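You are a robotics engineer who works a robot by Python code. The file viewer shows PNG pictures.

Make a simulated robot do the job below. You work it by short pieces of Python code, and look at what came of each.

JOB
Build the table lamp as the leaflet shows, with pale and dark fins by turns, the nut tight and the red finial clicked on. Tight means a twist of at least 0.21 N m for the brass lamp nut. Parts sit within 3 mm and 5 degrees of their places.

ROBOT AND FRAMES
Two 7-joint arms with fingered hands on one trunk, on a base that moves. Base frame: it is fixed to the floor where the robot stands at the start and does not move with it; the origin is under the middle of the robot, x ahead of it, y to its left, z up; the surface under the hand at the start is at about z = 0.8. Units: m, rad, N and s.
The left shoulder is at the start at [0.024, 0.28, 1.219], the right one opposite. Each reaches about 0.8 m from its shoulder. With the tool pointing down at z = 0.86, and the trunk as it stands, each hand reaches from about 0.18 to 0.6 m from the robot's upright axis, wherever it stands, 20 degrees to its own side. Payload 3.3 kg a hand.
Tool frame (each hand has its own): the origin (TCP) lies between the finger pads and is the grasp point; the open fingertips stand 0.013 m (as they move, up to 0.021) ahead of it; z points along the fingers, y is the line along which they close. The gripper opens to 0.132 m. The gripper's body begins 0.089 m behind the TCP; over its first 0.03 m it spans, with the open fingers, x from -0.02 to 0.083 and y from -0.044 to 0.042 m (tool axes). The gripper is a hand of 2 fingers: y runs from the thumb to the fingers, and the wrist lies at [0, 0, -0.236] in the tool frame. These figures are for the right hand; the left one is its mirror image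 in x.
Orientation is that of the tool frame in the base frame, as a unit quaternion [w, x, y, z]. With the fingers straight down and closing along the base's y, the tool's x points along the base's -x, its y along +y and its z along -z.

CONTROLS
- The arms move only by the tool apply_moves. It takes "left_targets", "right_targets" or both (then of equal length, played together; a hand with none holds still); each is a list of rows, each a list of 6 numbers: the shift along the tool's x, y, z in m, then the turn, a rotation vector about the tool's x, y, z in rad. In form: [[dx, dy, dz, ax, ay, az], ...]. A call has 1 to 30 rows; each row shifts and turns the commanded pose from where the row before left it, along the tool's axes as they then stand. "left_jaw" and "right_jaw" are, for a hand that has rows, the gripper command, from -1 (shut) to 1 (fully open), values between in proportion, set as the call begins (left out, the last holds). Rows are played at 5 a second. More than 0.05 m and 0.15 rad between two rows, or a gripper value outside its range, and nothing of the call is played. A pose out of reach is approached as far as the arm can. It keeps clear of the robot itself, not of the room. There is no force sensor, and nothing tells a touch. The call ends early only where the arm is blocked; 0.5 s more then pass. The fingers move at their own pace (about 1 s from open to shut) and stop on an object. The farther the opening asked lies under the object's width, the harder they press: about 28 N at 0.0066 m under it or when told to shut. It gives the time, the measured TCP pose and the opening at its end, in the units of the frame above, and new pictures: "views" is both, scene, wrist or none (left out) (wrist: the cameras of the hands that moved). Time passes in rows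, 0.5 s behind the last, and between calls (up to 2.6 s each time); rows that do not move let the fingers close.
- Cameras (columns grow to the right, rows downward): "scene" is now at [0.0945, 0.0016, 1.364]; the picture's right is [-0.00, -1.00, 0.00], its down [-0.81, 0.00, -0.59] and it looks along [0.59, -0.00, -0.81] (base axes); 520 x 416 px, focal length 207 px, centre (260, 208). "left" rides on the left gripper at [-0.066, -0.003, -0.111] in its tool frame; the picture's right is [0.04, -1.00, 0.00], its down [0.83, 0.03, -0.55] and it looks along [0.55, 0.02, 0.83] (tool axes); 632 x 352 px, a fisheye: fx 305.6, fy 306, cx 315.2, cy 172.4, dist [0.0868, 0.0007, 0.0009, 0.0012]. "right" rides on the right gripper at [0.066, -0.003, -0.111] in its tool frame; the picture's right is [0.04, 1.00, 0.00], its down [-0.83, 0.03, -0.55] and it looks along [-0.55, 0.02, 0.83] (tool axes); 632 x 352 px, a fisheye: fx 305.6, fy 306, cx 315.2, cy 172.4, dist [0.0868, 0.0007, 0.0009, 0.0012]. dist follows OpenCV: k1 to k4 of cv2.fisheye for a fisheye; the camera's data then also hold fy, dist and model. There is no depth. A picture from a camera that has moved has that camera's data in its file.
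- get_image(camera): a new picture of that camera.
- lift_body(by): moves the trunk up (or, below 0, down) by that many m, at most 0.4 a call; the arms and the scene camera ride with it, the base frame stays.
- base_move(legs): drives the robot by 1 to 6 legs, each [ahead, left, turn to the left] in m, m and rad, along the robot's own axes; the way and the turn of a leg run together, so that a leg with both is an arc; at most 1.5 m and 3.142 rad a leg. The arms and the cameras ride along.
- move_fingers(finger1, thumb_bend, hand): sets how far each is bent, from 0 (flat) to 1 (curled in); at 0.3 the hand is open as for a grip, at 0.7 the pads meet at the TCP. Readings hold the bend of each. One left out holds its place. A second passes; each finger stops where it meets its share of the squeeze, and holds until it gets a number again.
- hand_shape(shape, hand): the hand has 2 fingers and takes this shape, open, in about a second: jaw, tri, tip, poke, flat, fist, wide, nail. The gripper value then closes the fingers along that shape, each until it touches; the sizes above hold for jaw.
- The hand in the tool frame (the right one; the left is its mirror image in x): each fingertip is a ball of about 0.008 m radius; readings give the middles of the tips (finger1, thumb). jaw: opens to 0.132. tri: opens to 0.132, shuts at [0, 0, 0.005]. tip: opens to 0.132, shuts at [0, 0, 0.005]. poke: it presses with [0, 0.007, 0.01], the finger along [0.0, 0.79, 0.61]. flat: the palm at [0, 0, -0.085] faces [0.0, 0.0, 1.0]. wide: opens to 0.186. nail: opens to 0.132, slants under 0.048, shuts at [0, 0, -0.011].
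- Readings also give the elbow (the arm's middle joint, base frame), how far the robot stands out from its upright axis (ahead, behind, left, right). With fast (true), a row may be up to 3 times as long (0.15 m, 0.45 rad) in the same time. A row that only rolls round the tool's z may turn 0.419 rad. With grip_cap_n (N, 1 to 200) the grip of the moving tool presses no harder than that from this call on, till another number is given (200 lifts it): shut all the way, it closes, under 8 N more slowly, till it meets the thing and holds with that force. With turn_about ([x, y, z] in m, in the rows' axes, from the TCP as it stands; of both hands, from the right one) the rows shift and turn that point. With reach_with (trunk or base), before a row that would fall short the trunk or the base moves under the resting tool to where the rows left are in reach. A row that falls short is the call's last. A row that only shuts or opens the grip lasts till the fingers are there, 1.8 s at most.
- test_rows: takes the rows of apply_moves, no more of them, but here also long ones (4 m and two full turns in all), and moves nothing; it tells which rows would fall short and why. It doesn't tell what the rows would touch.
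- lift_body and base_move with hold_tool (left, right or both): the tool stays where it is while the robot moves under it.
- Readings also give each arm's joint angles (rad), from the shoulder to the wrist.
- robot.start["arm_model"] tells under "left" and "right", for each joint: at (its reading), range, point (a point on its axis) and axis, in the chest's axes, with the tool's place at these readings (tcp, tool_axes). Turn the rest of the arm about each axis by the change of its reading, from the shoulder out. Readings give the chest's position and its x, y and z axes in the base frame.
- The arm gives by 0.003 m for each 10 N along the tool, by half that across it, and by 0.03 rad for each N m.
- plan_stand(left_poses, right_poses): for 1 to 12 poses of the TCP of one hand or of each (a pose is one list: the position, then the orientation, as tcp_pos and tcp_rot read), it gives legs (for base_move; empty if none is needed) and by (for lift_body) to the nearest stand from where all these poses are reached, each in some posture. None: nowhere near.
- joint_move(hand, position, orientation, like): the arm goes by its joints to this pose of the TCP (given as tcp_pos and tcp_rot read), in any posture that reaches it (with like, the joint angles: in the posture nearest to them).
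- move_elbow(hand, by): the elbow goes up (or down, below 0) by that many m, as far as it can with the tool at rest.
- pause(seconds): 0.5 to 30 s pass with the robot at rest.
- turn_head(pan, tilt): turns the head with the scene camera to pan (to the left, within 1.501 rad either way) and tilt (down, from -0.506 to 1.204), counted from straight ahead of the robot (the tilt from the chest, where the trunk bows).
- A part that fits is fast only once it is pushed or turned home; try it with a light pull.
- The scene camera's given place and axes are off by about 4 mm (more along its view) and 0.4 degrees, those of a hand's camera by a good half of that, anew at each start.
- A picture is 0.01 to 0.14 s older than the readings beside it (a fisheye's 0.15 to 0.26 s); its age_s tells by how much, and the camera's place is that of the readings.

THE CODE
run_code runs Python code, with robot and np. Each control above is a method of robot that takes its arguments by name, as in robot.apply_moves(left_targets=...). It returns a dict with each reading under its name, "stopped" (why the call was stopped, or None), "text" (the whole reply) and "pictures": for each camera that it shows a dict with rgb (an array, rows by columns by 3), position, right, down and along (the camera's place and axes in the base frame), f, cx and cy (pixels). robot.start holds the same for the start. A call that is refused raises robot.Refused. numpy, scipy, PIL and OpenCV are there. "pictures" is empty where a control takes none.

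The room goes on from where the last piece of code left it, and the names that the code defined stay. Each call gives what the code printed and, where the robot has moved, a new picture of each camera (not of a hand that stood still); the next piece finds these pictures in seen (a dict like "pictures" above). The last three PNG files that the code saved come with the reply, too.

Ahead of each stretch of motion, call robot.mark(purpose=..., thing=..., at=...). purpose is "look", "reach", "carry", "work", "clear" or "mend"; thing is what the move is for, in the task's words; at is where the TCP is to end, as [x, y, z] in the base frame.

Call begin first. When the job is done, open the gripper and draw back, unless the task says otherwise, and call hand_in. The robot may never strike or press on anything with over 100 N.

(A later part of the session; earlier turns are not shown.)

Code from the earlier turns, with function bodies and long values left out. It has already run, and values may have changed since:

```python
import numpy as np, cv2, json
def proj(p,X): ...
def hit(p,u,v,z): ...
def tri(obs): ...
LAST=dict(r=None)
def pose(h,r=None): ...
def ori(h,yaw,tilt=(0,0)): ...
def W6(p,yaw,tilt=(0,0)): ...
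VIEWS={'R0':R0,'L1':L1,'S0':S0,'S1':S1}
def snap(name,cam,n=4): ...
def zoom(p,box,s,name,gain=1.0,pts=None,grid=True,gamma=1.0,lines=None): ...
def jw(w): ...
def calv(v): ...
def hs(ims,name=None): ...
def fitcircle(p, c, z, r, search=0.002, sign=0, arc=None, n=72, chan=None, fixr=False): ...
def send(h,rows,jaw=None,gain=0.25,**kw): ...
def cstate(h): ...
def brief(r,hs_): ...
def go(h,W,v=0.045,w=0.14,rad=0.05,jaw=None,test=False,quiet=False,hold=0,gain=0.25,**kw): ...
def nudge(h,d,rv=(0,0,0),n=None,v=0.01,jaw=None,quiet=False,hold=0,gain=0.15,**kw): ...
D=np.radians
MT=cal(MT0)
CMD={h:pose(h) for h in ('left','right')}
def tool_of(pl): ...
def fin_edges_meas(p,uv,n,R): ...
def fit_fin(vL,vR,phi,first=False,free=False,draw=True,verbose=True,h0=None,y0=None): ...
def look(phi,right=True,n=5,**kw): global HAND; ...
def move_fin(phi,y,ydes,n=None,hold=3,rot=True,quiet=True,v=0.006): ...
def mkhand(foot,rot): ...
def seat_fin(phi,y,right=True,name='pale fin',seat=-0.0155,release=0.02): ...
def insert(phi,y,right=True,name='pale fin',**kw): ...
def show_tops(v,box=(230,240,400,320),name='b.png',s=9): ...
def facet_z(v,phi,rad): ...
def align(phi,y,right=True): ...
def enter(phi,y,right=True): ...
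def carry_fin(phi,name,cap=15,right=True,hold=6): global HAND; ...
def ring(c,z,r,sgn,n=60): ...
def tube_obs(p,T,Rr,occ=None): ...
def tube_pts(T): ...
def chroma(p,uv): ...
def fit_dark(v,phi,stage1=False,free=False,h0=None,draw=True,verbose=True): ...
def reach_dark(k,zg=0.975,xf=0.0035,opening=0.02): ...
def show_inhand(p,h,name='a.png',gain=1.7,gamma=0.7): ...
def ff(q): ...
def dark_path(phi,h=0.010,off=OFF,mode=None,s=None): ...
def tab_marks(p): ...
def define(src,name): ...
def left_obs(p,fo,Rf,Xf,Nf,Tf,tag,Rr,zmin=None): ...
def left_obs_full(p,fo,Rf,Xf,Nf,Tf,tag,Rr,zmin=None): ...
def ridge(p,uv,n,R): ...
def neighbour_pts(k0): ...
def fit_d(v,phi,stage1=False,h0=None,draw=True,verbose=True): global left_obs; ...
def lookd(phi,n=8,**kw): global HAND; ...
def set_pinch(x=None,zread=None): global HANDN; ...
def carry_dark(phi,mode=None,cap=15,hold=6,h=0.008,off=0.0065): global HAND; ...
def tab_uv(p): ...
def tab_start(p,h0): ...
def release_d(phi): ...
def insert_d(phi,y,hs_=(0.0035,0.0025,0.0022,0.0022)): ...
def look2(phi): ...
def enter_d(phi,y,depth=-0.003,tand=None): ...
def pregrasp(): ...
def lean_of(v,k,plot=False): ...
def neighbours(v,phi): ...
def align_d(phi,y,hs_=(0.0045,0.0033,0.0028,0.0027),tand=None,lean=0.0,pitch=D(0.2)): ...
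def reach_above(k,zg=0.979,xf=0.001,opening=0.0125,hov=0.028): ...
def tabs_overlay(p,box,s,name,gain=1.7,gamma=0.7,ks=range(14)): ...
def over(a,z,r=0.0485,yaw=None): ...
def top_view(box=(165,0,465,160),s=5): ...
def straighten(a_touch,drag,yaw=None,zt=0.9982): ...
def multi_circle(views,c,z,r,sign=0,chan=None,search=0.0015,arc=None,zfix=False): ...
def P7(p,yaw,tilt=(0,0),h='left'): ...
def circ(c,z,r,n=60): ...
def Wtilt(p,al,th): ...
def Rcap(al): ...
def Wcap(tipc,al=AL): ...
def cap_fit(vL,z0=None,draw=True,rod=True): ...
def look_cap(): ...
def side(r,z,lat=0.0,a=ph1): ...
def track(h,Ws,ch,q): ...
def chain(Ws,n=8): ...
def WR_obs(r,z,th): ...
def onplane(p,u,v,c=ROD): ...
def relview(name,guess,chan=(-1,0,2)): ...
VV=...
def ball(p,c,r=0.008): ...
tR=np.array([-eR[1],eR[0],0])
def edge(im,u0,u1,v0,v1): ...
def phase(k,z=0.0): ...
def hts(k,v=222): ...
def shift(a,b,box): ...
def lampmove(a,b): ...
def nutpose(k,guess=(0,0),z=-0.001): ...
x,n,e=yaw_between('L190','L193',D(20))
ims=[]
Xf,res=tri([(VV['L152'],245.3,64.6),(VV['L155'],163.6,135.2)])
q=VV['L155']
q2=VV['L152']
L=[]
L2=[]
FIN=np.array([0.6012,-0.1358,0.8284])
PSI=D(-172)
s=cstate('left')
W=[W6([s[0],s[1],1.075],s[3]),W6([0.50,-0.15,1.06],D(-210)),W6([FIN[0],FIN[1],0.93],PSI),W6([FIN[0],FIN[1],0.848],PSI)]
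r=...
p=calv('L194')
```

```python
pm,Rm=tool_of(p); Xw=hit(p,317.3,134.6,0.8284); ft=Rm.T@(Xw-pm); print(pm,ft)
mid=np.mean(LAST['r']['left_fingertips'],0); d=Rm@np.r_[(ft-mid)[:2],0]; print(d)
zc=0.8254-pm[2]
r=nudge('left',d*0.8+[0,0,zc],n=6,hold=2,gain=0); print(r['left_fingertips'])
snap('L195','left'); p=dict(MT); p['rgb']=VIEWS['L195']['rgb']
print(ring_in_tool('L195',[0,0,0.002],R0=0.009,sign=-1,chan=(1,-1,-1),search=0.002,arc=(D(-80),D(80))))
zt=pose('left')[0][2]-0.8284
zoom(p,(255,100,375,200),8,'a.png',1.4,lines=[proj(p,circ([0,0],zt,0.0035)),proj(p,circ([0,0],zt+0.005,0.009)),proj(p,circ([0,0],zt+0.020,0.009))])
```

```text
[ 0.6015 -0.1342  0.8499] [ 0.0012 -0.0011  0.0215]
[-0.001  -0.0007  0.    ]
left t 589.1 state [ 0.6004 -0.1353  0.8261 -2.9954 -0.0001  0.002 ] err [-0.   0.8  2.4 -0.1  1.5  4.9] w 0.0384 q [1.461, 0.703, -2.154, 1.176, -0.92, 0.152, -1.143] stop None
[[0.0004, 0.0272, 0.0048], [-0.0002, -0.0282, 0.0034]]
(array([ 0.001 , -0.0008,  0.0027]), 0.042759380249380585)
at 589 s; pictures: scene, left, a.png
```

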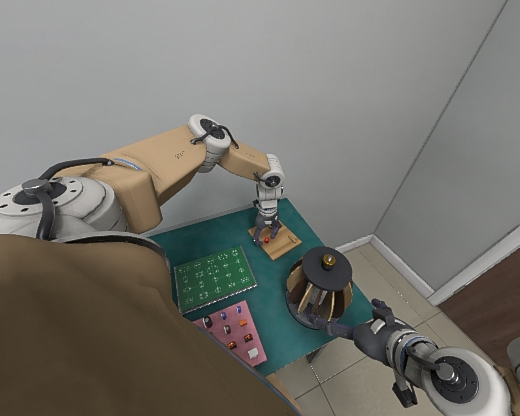

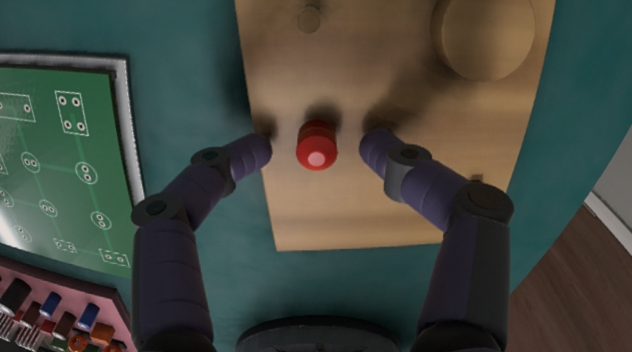

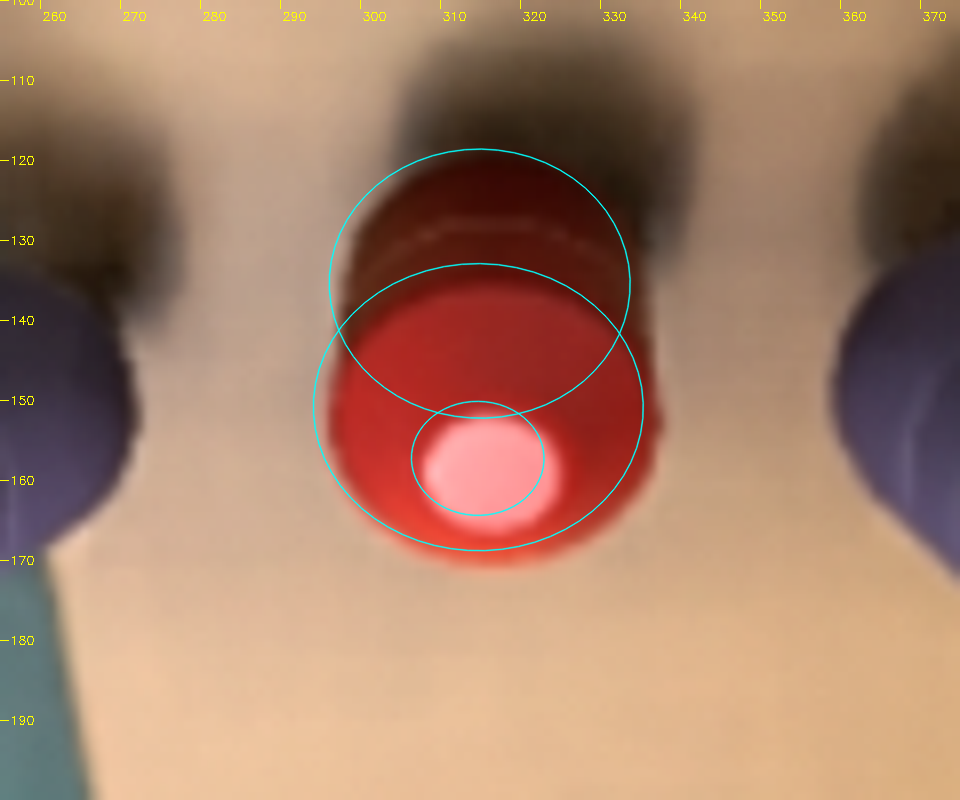

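```python
p_,R_=CMD['left']
r=nudge('left',R_@np.array([0.0004,-0.0002,0.001]),n=1,hold=1,gain=0,quiet=True)
r=send('left',[np.zeros(6)]*3,-1,0.0,grip_cap_n=10); brief(r,['left']); print(r['left_fingertips'])
snap('L196','left'); p=dict(MT); p['rgb']=VIEWS['L196']['rgb']
zoom(p,(255,100,375,200),8,'a.png',1.4,lines=[ball(p,t) for t in r['left_fingertips']])
```

```text
left t 591.6 state [ 0.6001 -0.1351  0.8238 -2.9954 -0.0001  0.002 ] err [ 0.   1.2  1.1 -0.1  1.5  4.9] w 0.0133 q [1.456, 0.7, -2.154, 1.169, -0.916, 0.152, -1.143] stop None
[[0.0002, 0.0139, 0.0055], [0.0003, -0.016, 0.0044]]
at 592 s; pictures: scene, left, a.png
```

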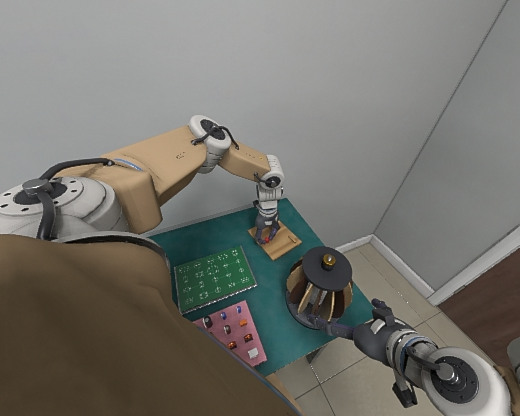

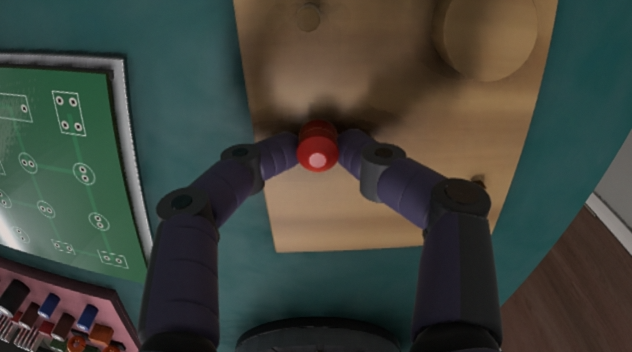

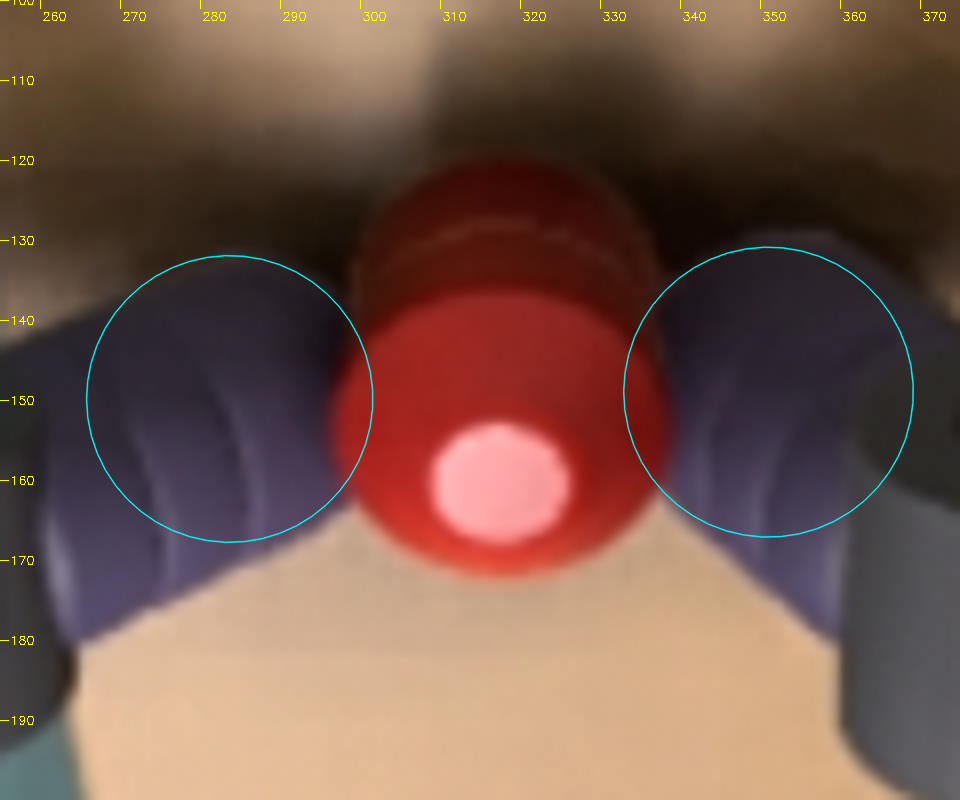

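```python
RODC=np.array([0.3450,-0.1653]); FT=np.array([0.0004,-0.0013,0.016])
Rw=ori('left',PSI); tgt=np.r_[RODC,1.0322+0.012]-Rw@FT; print(tgt)
robot.mark(purpose='carry',thing='red finial',at=[float(tgt[0]),float(tgt[1]),1.037])
s=cstate('left')
W=[W6([s[0],s[1],0.88],PSI),W6([0.57,-0.14,1.03],PSI),W6([0.43,-0.158,1.078],PSI),W6([tgt[0]+0.008,tgt[1],1.076],PSI),W6(tgt,PSI)]
if go('left',W,v=0.03,w=0.12,rad=[0.02,0.07,0.05,0.01],test=True):
    r=go('left',W,v=0.03,w=0.12,rad=[0.02,0.07,0.05,0.01],hold=2)
    print(r['left_fingertips'])
snap('L197','left'); snap('R197','right')
zoom(calv('L197'),(255,70,375,190),8,'a.png',1.2)
zoom(calv('R197'),(245,200,355,320),8,'b.png',1.3)
```

```text
[ 0.3452 -0.164   1.0602]
17 rows every row is in reach
left t 595.5 state [ 0.3452 -0.1636  1.06   -2.9954 -0.0001  0.002 ] err [-0.   0.4 -0.2 -0.1  2.   6.6] w 0.0118 q [2.079, 0.286, -1.997, 1.789, -1.197, 0.405, -0.216] stop None
[[0.0004, 0.0116, 0.005], [0.0003, -0.016, 0.0044]]
at 596 s; pictures: scene, left, a.png, b.png
```

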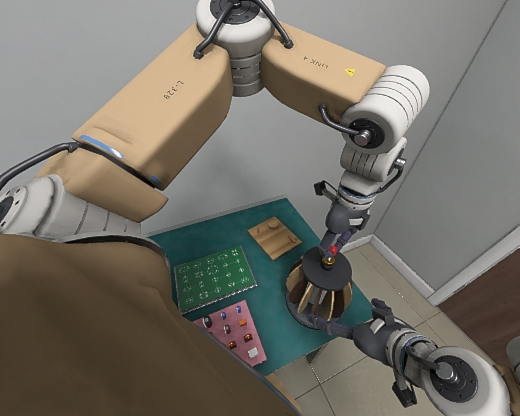

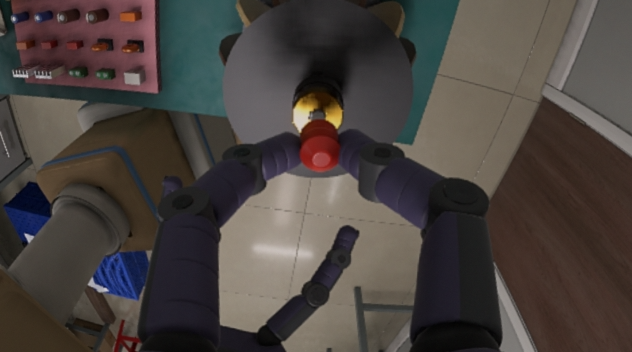

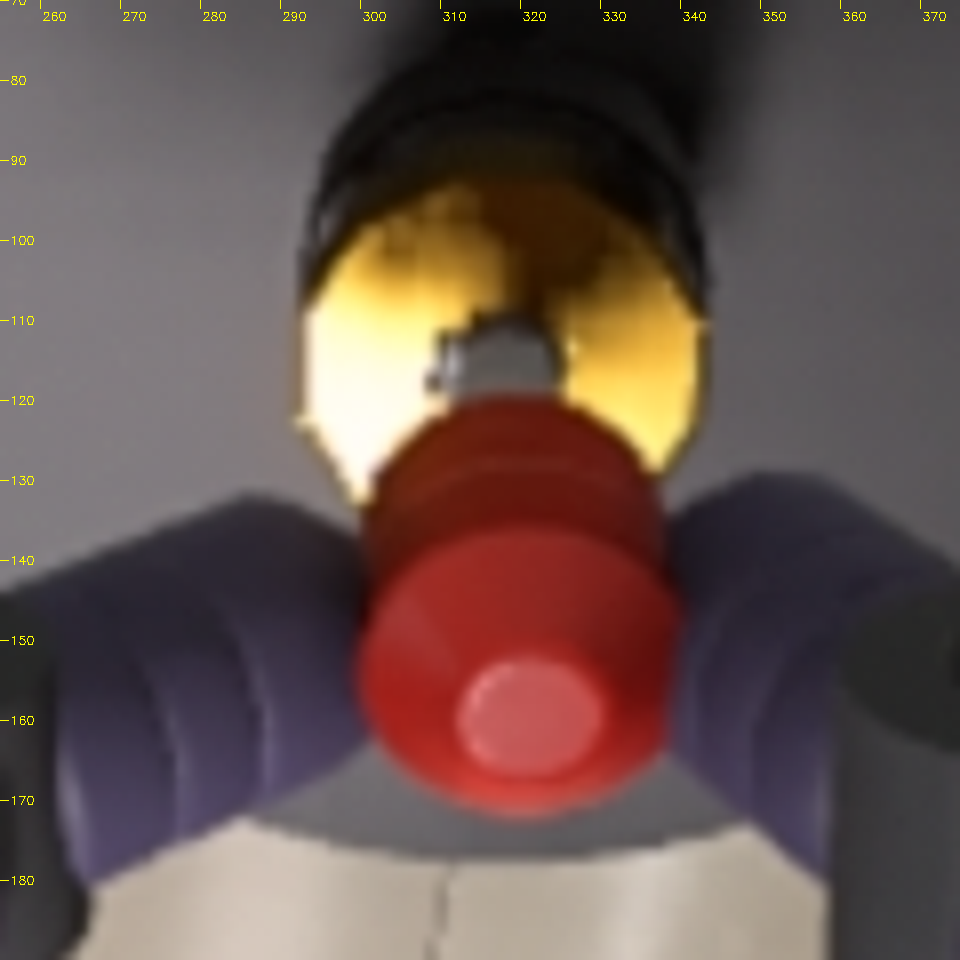

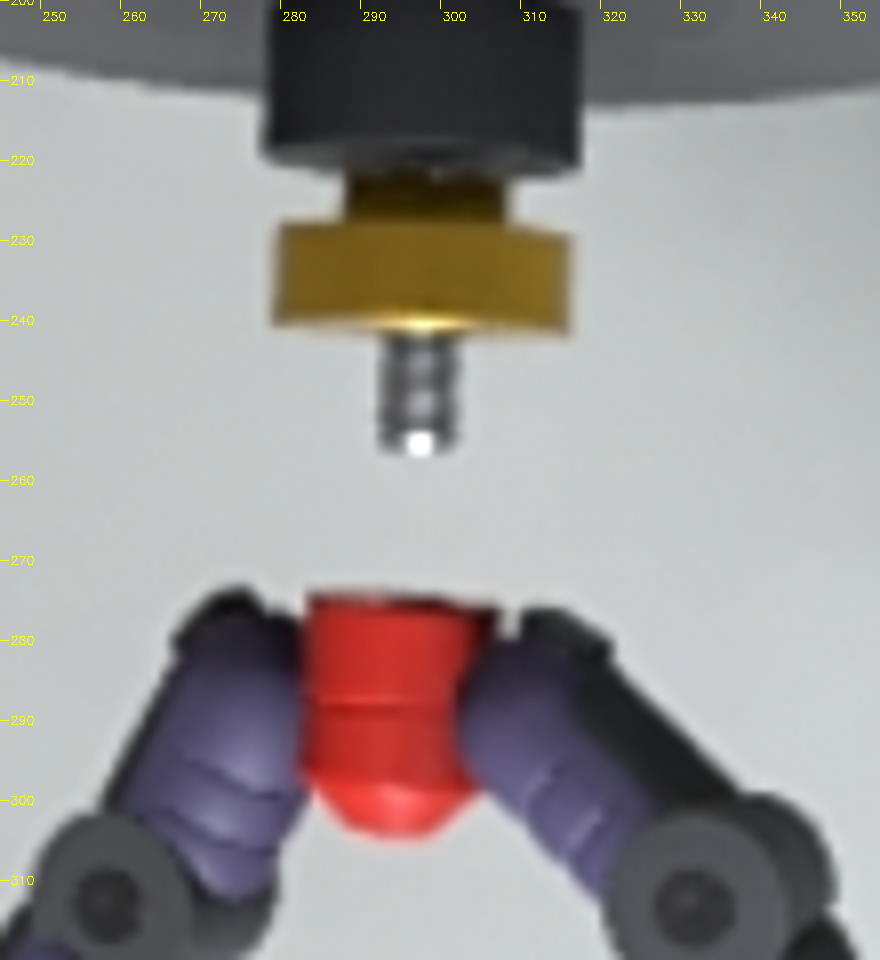

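```python
define('''
def finfit(k,gap,zb=0.0155,show='a.png'):
    # gap: finial underside over the nut's top
    p=dict(MT); p['rgb']=VIEWS[k]['rgb']
    ct,rt,et=fitcircle(p,hit(p,321,159.7,zb-0.0205),zb-0.0205,0.0035,0.0012,-1,chan=[0,1,1])
    cs,rs,es=fitcircle(p,ct,zb-0.0152,0.009,0.0015,-1,chan=[1,-1,-0.5],arc=(D(-60),D(60)),fixr=True)
    cb,rb,eb=fitcircle(p,[0,-0.0015],zb,0.009,0.0015,0,arc=(D(115),D(245)),fixr=True)
    zn=zb+gap
    cn,rn,en=fitcircle(p,[0,-0.0013],zn,0.0136,0.002,-1,chan=[1,0.5,0],arc=(D(65),D(295)))
    cc,rc,ec=fitcircle(p,cn,zn+0.0292,0.0605,0.004,0,arc=(D(70),D(290)))
    print('top',ct,round(rt,4),'shoulder',cs,'bottom',cb,round(eb,2),'nut',cn,round(rn,4),round(en,2),'cap',cc,round(rc,4),round(ec,2))
    zoom(p,(275,75,365,185),8,show,1.2,lines=[proj(p,circ(ct,zb-0.0205,rt)),proj(p,circ(cs,zb-0.0152,0.009)),proj(p,circ(cb,zb,0.009)),proj(p,circ(cn,zn,rn))])
    return ct,cb,cn
''','finfit')
print(finfit('L197',0.0248))
pr=calv('R197')
for uv in [(297.6,241.1),(297.2,256.7),(295.5,274.8),(294.3,304.8),(272,288),(314,289)]: print(uv,onplane(pr,*uv,c=RODC))
```

```text
top [-0.0003 -0.0027] 0.0036 shoulder [-0.0002 -0.0025] bottom [-0.0005 -0.0022] 0.05 nut [-0.0004 -0.0013] 0.0133 0.08 cap [-0.0001 -0.0017] 0.0607 0.08
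(array([-0.0003, -0.0027]), array([-0.0005, -0.0022]), array([-0.0004, -0.0013]))
(297.6, 241.1) [ 0.346  -0.162   1.0217]
(297.2, 256.7) [ 0.346  -0.1619  1.0331]
(295.5, 274.8) [ 0.3458 -0.1627  1.0463]
(294.3, 304.8) [ 0.3457 -0.1629  1.068 ]
(272, 288) [ 0.3411 -0.1786  1.0564]
(314, 289) [ 0.3496 -0.1496  1.0562]
at 596 s; pictures: a.png
```

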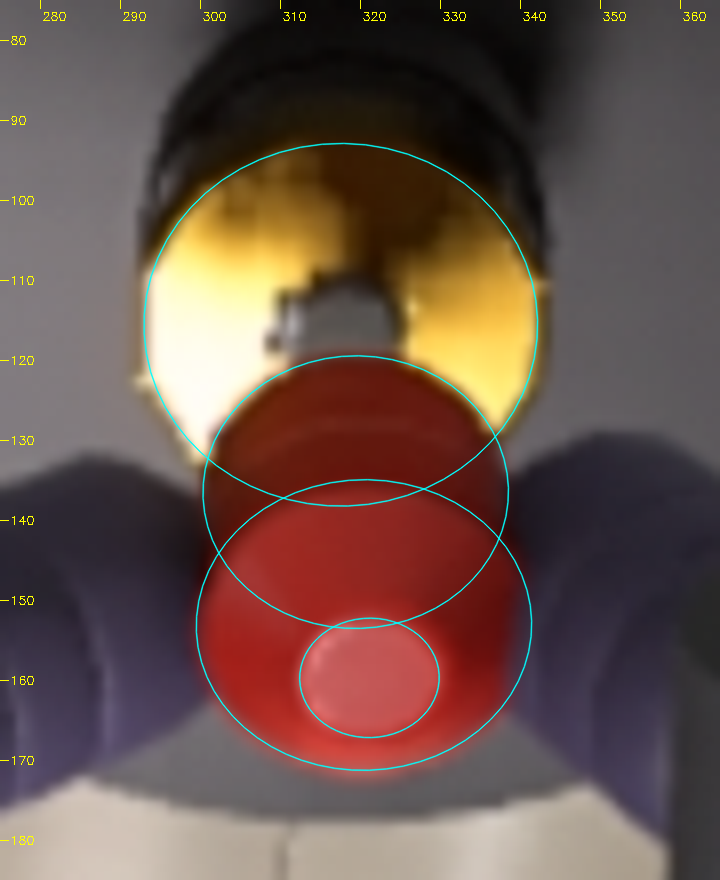

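```python
p_,R_=CMD['left']
r=nudge('left',R_@np.array([0.0001,0.0011,0.011]),rv=R_@np.array([0.025,0,0]),n=11,hold=2,gain=0); print(r['left_fingertips'])
snap('L198','left'); snap('R198','right')
finfit('L198',0.0138)
zoom(calv('R198'),(262,215,332,305),10,'b.png',1.3)
```

```text
left t 598.8 state [ 0.3444 -0.1624  1.0491 -2.9954 -0.0237 -0.0057] err [-0.6  0.4 -0.1  1.1 -2.6  4.9] w 0.0118 q [2.058, 0.297, -2.0, 1.826, -1.183, 0.346, -0.192] stop None
[[0.0004, 0.0116, 0.005], [0.0003, -0.016, 0.0044]]
top [-0.0003 -0.0027] 0.0036 shoulder [-0.0002 -0.0025] bottom [-0.0006 -0.0021] 0.1 nut [-0.0004 -0.0018] 0.0131 0.11 cap [ 0.0003 -0.0012] 0.0603 0.15
at 599 s; pictures: scene, left, a.png, b.png
```

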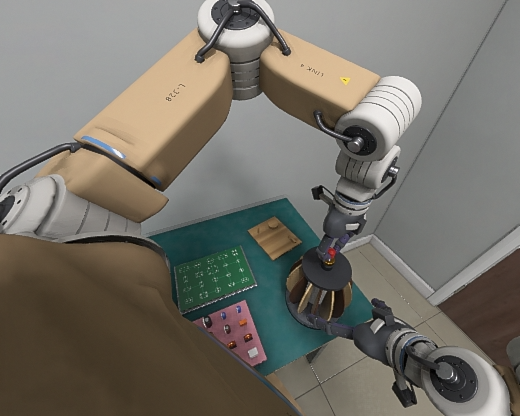

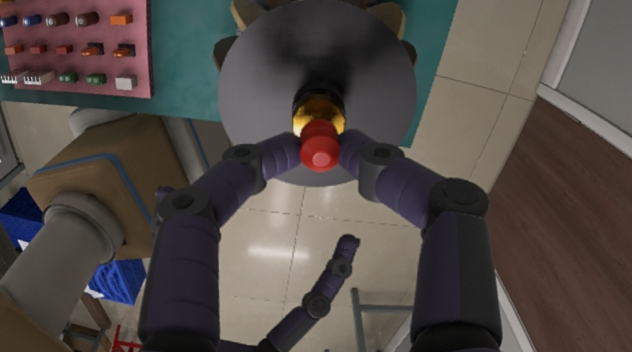

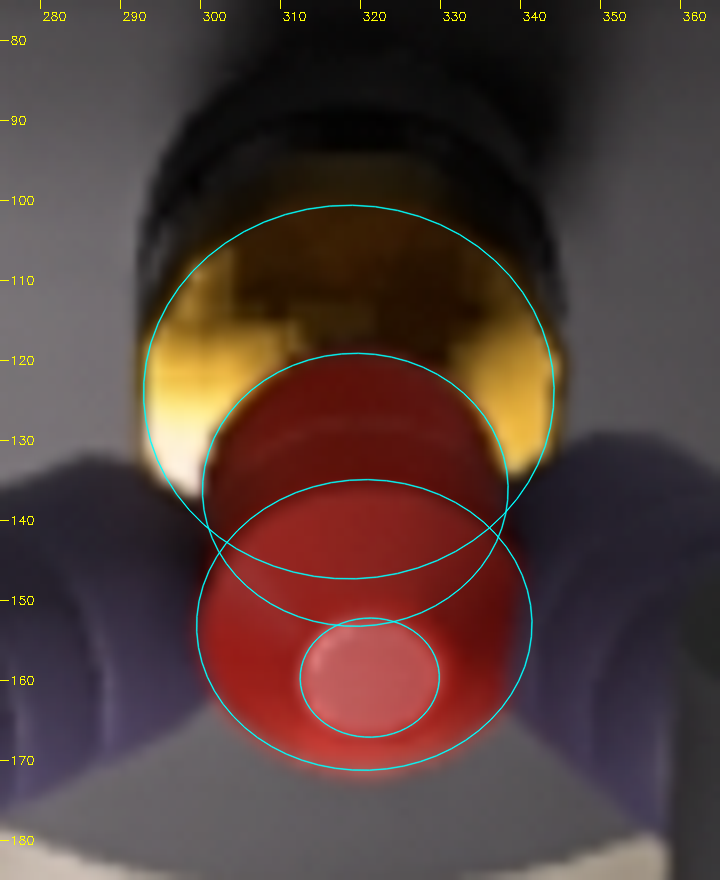

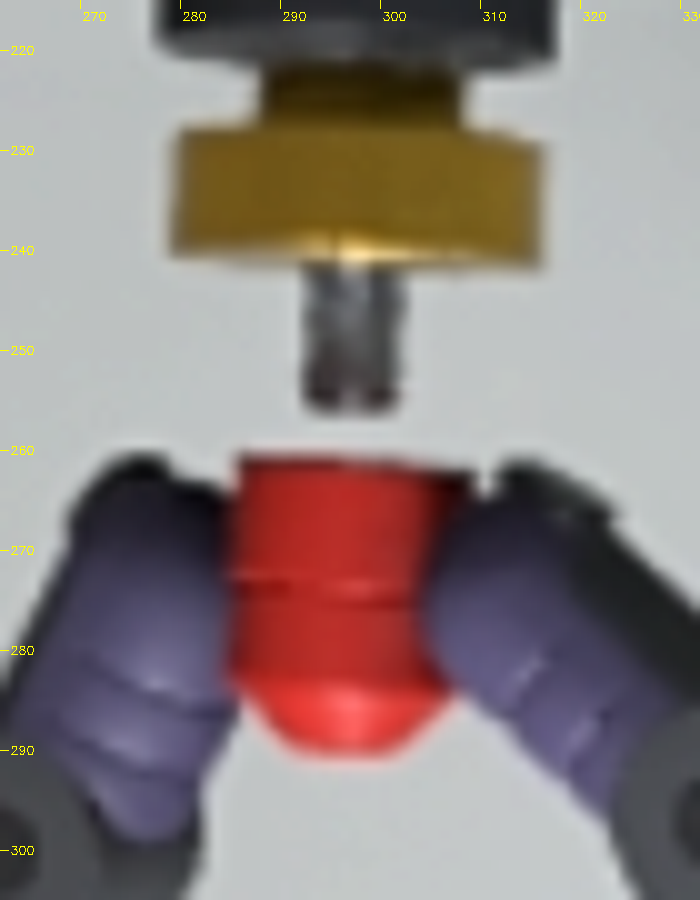

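```python
p_,R_=CMD['left']; dxy=R_@np.array([0.0004,-0.0002,0]); dxy[2]=0
r=nudge('left',dxy+[0,0,-0.007],n=8,hold=2,gain=0); print(r['left_fingertips'])
snap('L199','left'); snap('R199','right')
finfit('L199',0.0078)
zoom(calv('R199'),(262,215,332,305),10,'b.png',1.3)
```

```text
left t 600.9 state [ 0.3447 -0.1629  1.0442 -2.9954 -0.0256 -0.0059] err [ 0.1  0.1  2.  -0.9 -2.7  4.9] w 0.0121 q [2.047, 0.3, -2.002, 1.831, -1.178, 0.332, -0.188] stop None
[[0.0004, 0.0116, 0.005], [-0.0002, -0.0152, 0.0047]]
top [ 0.0002 -0.0022] 0.0037 shoulder [ 0.0009 -0.0023] bottom [-0.0001 -0.0022] 0.11 nut [-0.0006 -0.0027] 0.0127 0.09 cap [ 0.0005 -0.0019] 0.0598 0.13
at 601 s; pictures: scene, left, a.png, b.png
```

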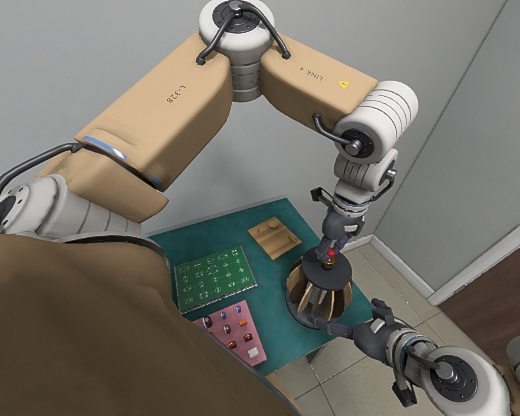

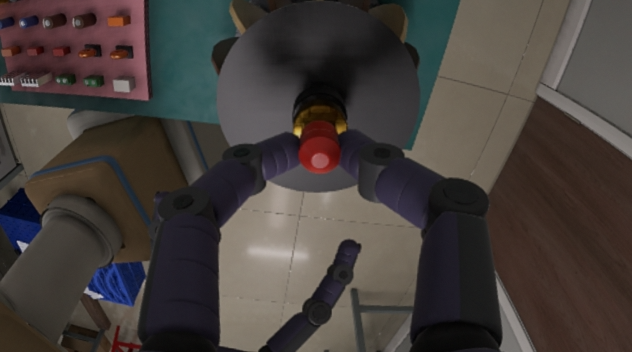

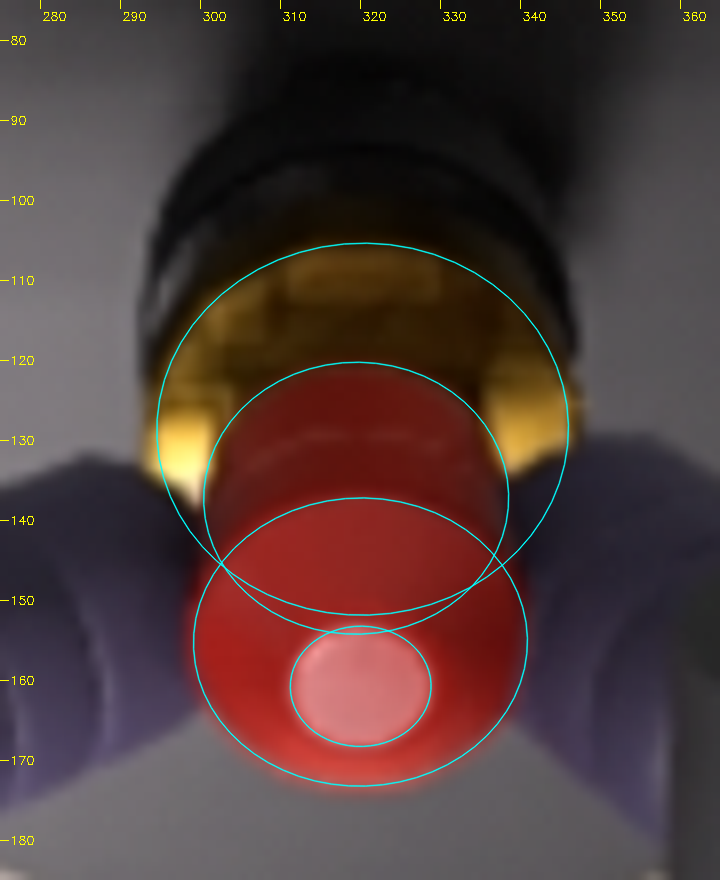

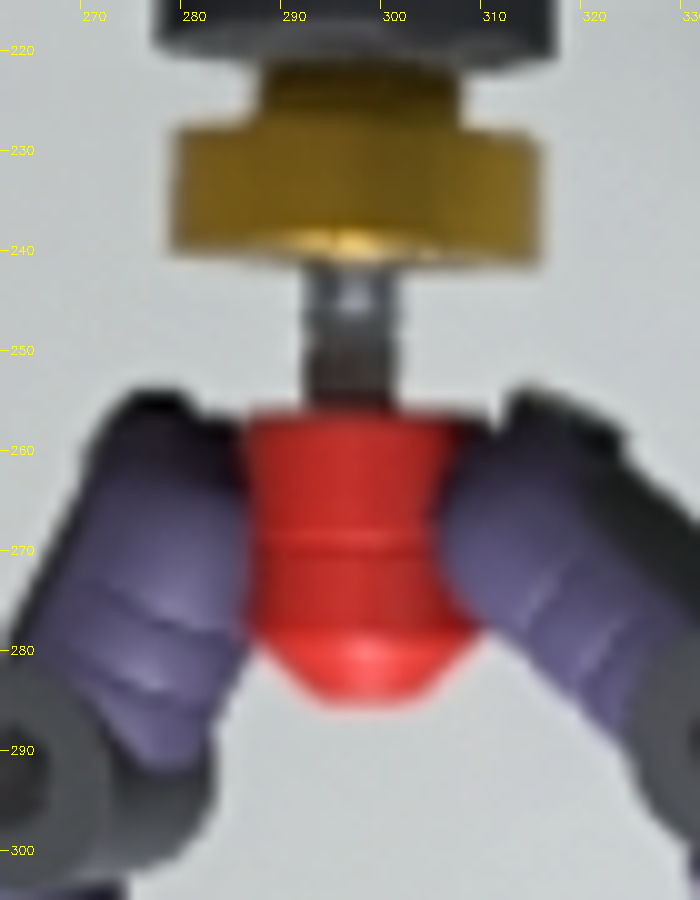

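```python
define('''
def finR(k):
    im=VIEWS[k]['rgb'].astype(float); red=im[...,0]-im[...,1]*0.9-im[...,2]*0.5
    col=red[236:310,293:302].mean(1); vs=np.where(col>55)[0]; vt=236+vs[-1]+0.5+(col[vs[-1]]-55)/(col[vs[-1]]-col[vs[-1]+1])
    row=red[int(vt)-3:int(vt)-1,280:316].mean(0); w=np.clip(row-20,0,60); ut=280.5+(w*np.arange(len(w))).sum()/w.sum()
    print('finial top v %.2f u %.2f -> underside over nut %.1f mm, top off axis %.2f mm'%(vt,ut,(vt-29.6-241.0)*0.735,(ut-(297.1-0.022*(vt-2-256)))*0.735)); return vt,ut
''','finR')
for k in ('R197','R198','R199'): finR(k)
r=nudge('left',-0.0009*tR+[0,0,0.0025],n=3,hold=2,gain=0); print(r['left_fingertips'])
snap('L200','left'); snap('R200','right'); finR('R200')
finfit('L200',0.012,zb=0.0145)
zoom(calv('R200'),(262,215,332,305),10,'b.png',1.3)
```

```text
finial top v 303.25 u 294.32 -> underside over nut 24.0 mm, top off axis -1.31 mm
finial top v 289.84 u 296.77 -> underside over nut 14.1 mm, top off axis 0.27 mm
finial top v 284.54 u 298.72 -> underside over nut 10.2 mm, top off axis 1.62 mm
left t 602.0 state [ 0.3458 -0.1617  1.0448 -2.9954 -0.0237 -0.0057] err [ 1.4  2.2  0.1  1.1 -2.6  4.9] w 0.0121 q [2.047, 0.297, -2.004, 1.824, -1.18, 0.337, -0.194] stop None
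[[0.0004, 0.0116, 0.005], [-0.0002, -0.0152, 0.0047]]
finial top v 284.56 u 297.22 -> underside over nut 10.3 mm, top off axis 0.52 mm
top [-0.0007 -0.0026] 0.0037 shoulder [-0.0001 -0.0022] bottom [-0.0006 -0.0015] 0.08 nut [ 0.0009 -0.0017] 0.0133 0.12 cap [ 0.0017 -0.001 ] 0.0611 0.16
at 602 s; pictures: scene, a.png, b.png
```

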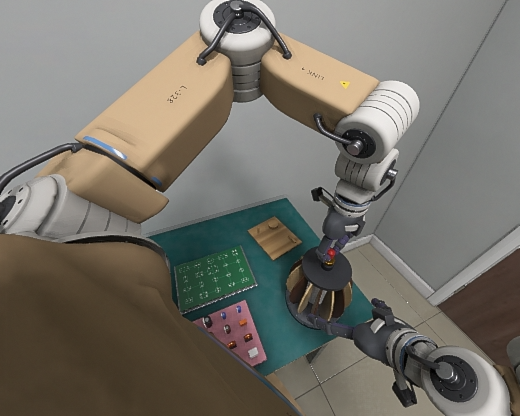

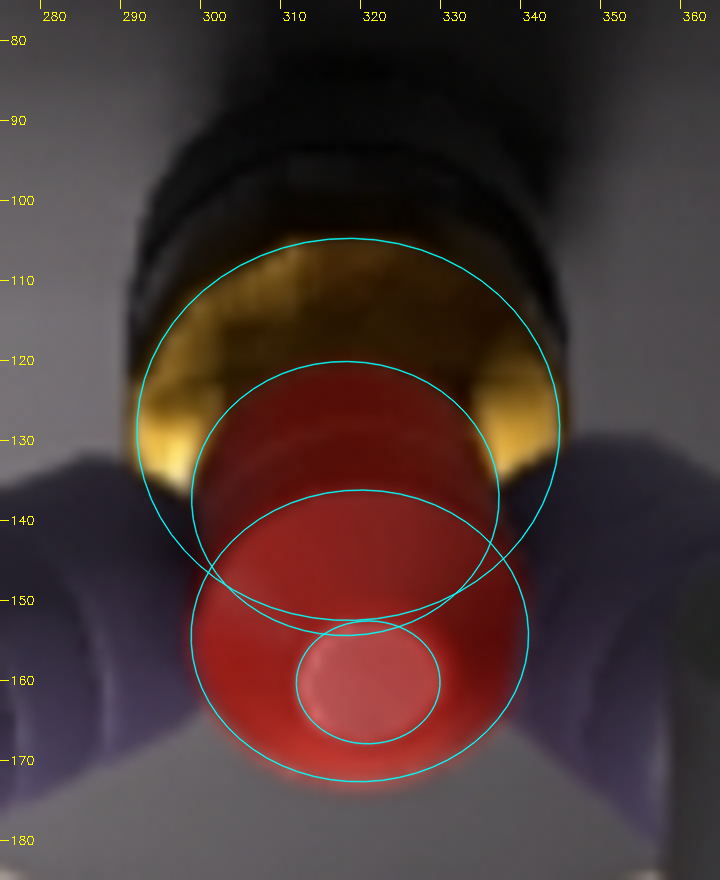

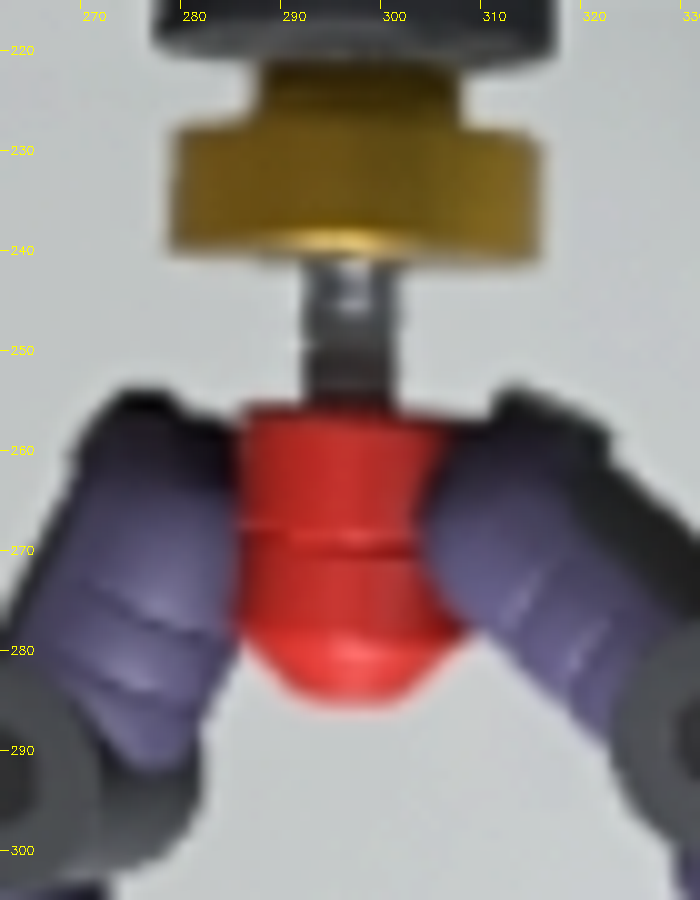

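```python
p_,R_=CMD['left']; dxy=R_@np.array([0.0010,0,0])-0.0004*tR; dxy[2]=0
r=nudge('left',[0,0,0.0018],n=2,gain=0,quiet=True)
r=nudge('left',dxy,n=2,hold=2,gain=0); print(r['left_fingertips'])
snap('L201','left'); snap('R201','right'); vt,ut=finR('R201')
gap=(vt-28.4-240.7)*0.735; print(gap)
finfit('L201',gap,zb=0.0147)
zoom(calv('R201'),(262,215,332,305),10,'b.png',1.3)
```

```text
left t 603.5 state [ 0.343  -0.1643  1.0464 -2.9954 -0.0218 -0.0036] err [-0.3  0.1 -0.1  3.  -0.5  4.9] w 0.0118 q [2.049, 0.293, -2.0, 1.82, -1.182, 0.34, -0.192] stop None
[[0.0004, 0.0116, 0.005], [-0.0002, -0.0152, 0.0047]]
finial top v 285.60 u 295.88 -> underside over nut 11.0 mm, top off axis -0.45 mm
12.127891591382939
top [-0.0005 -0.0028] 0.0036 shoulder [-0.0002 -0.0023] bottom [-0.001  -0.0014] 0.1 nut [-0.0001  0.002 ] 0.0136 0.04 cap [-0.0009  0.0072] 0.0595 0.11
at 604 s; pictures: scene, a.png, b.png
```

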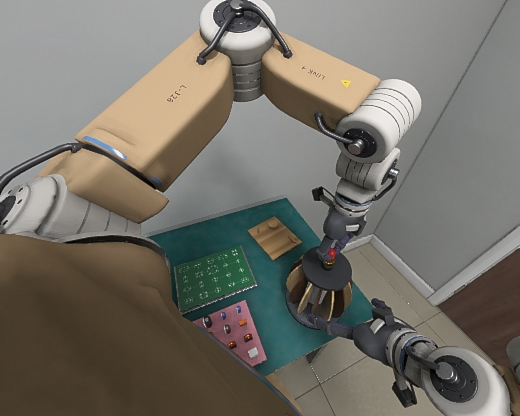

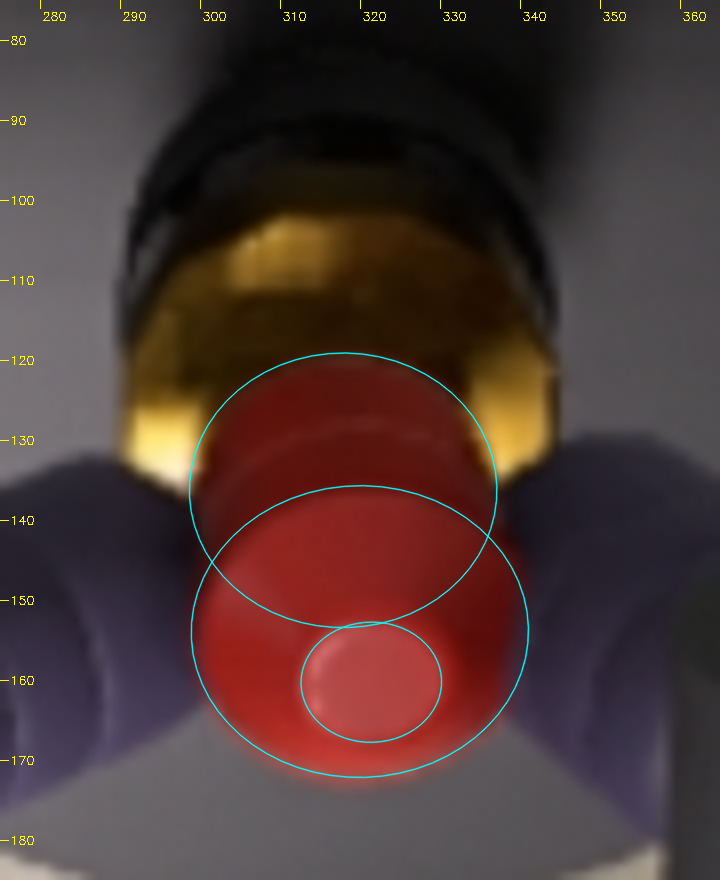

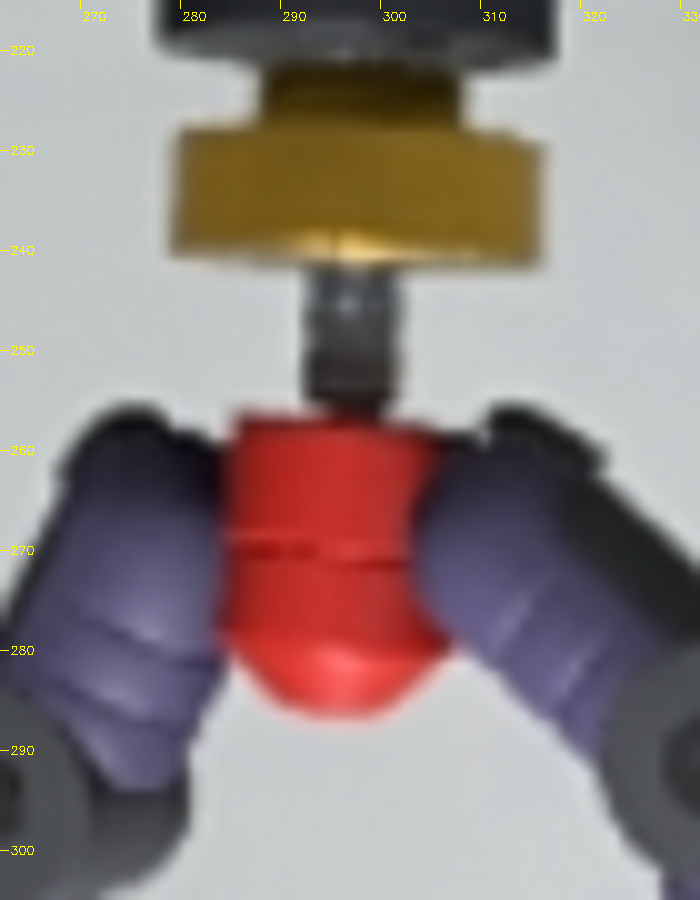

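```python
r=nudge('left',-0.0003*tR+[0,0,-0.004],n=7,hold=2,gain=0); print(r['left_fingertips'])
snap('L202','left'); snap('R202','right'); vt,ut=finR('R202')
gap=(vt-28.4-240.7)*0.735; print(gap)
a=zoom(calv('L202'),(275,80,365,185),8,None,1.3)
b=zoom(calv('R202'),(262,215,332,299),10,None,1.3); hs([a,b],'a.png')
```

```text
left t 605.4 state [ 0.3431 -0.1641  1.0419 -2.9954 -0.0218 -0.0036] err [-0.1  0.6 -0.6  3.  -0.5  4.9] w 0.0118 q [2.037, 0.291, -2.004, 1.82, -1.176, 0.328, -0.192] stop None
[[0.0004, 0.0116, 0.005], [-0.0002, -0.0152, 0.0047]]
finial top v 278.15 u 295.97 -> underside over nut 5.6 mm, top off axis -0.50 mm
6.652521126760561
at 605 s; pictures: scene, left, a.png
```

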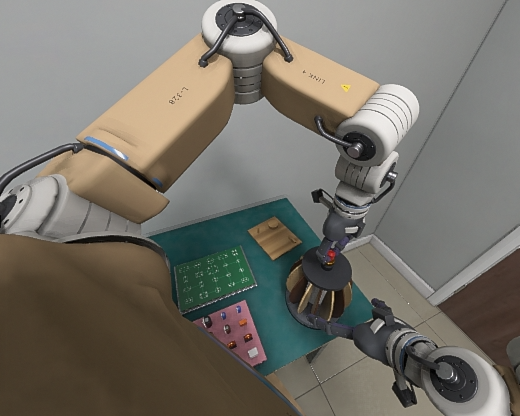

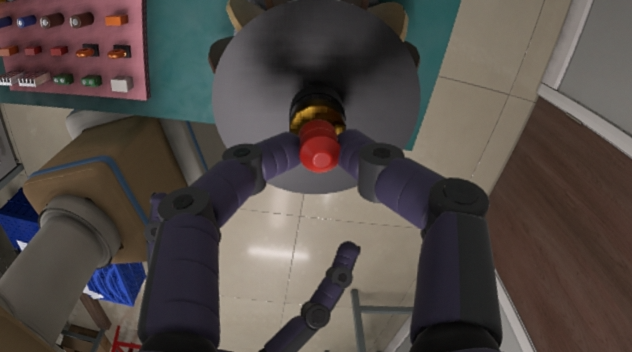

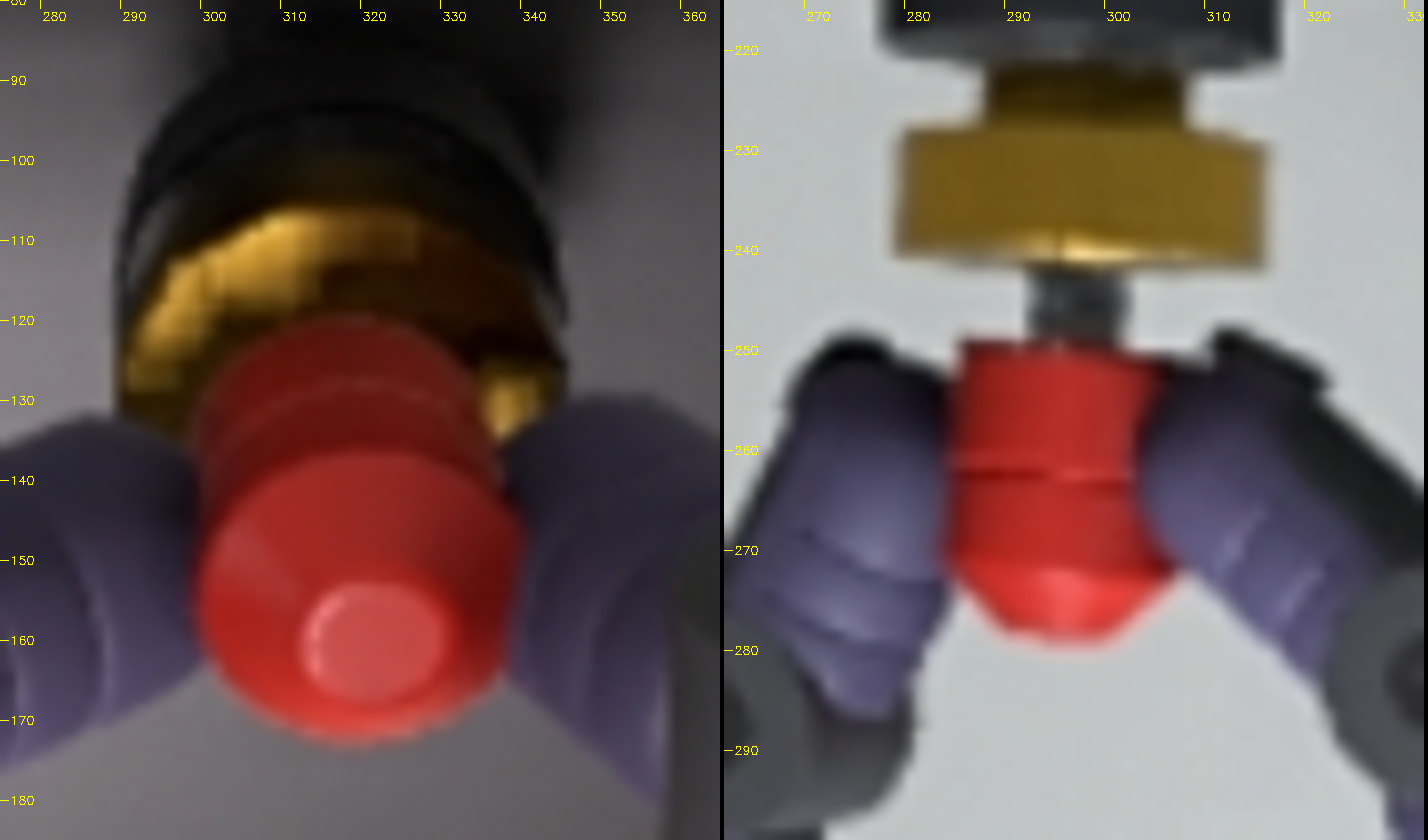

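```python
robot.mark(purpose='work',thing='click the red finial on',at=[0.3432,-0.1645,1.036])
r=nudge('left',[0,0,-0.006],n=8,hold=2,gain=0,jaw=-1,grip_cap_n=15); print(r['left_fingertips'])
def lookf(k):
    snap('L%d'%k,'left'); snap('R%d'%k,'right'); vt,ut=finR('R%d'%k); print('gap',(vt-28.4-240.7)*0.735)
    a=zoom(calv('L%d'%k),(275,85,365,190),8,None,1.3); b=zoom(calv('R%d'%k),(262,210,332,294),10,None,1.3); hs([a,b],'a.png')
lookf(203)
```

```text
left t 607.5 state [ 0.3445 -0.1638  1.0366 -2.9954 -0.0218 -0.0036] err [ 1.3  0.9  0.1  3.  -0.5  4.9] w 0.0116 q [2.026, 0.29, -2.009, 1.819, -1.171, 0.316, -0.192] stop None
[[0.0004, 0.0116, 0.005], [-0.0002, -0.0147, 0.0035]]
finial top v 272.68 u 296.17 -> underside over nut 1.5 mm, top off axis -0.44 mm
gap 2.628915254237301
at 608 s; pictures: scene, left, a.png
```

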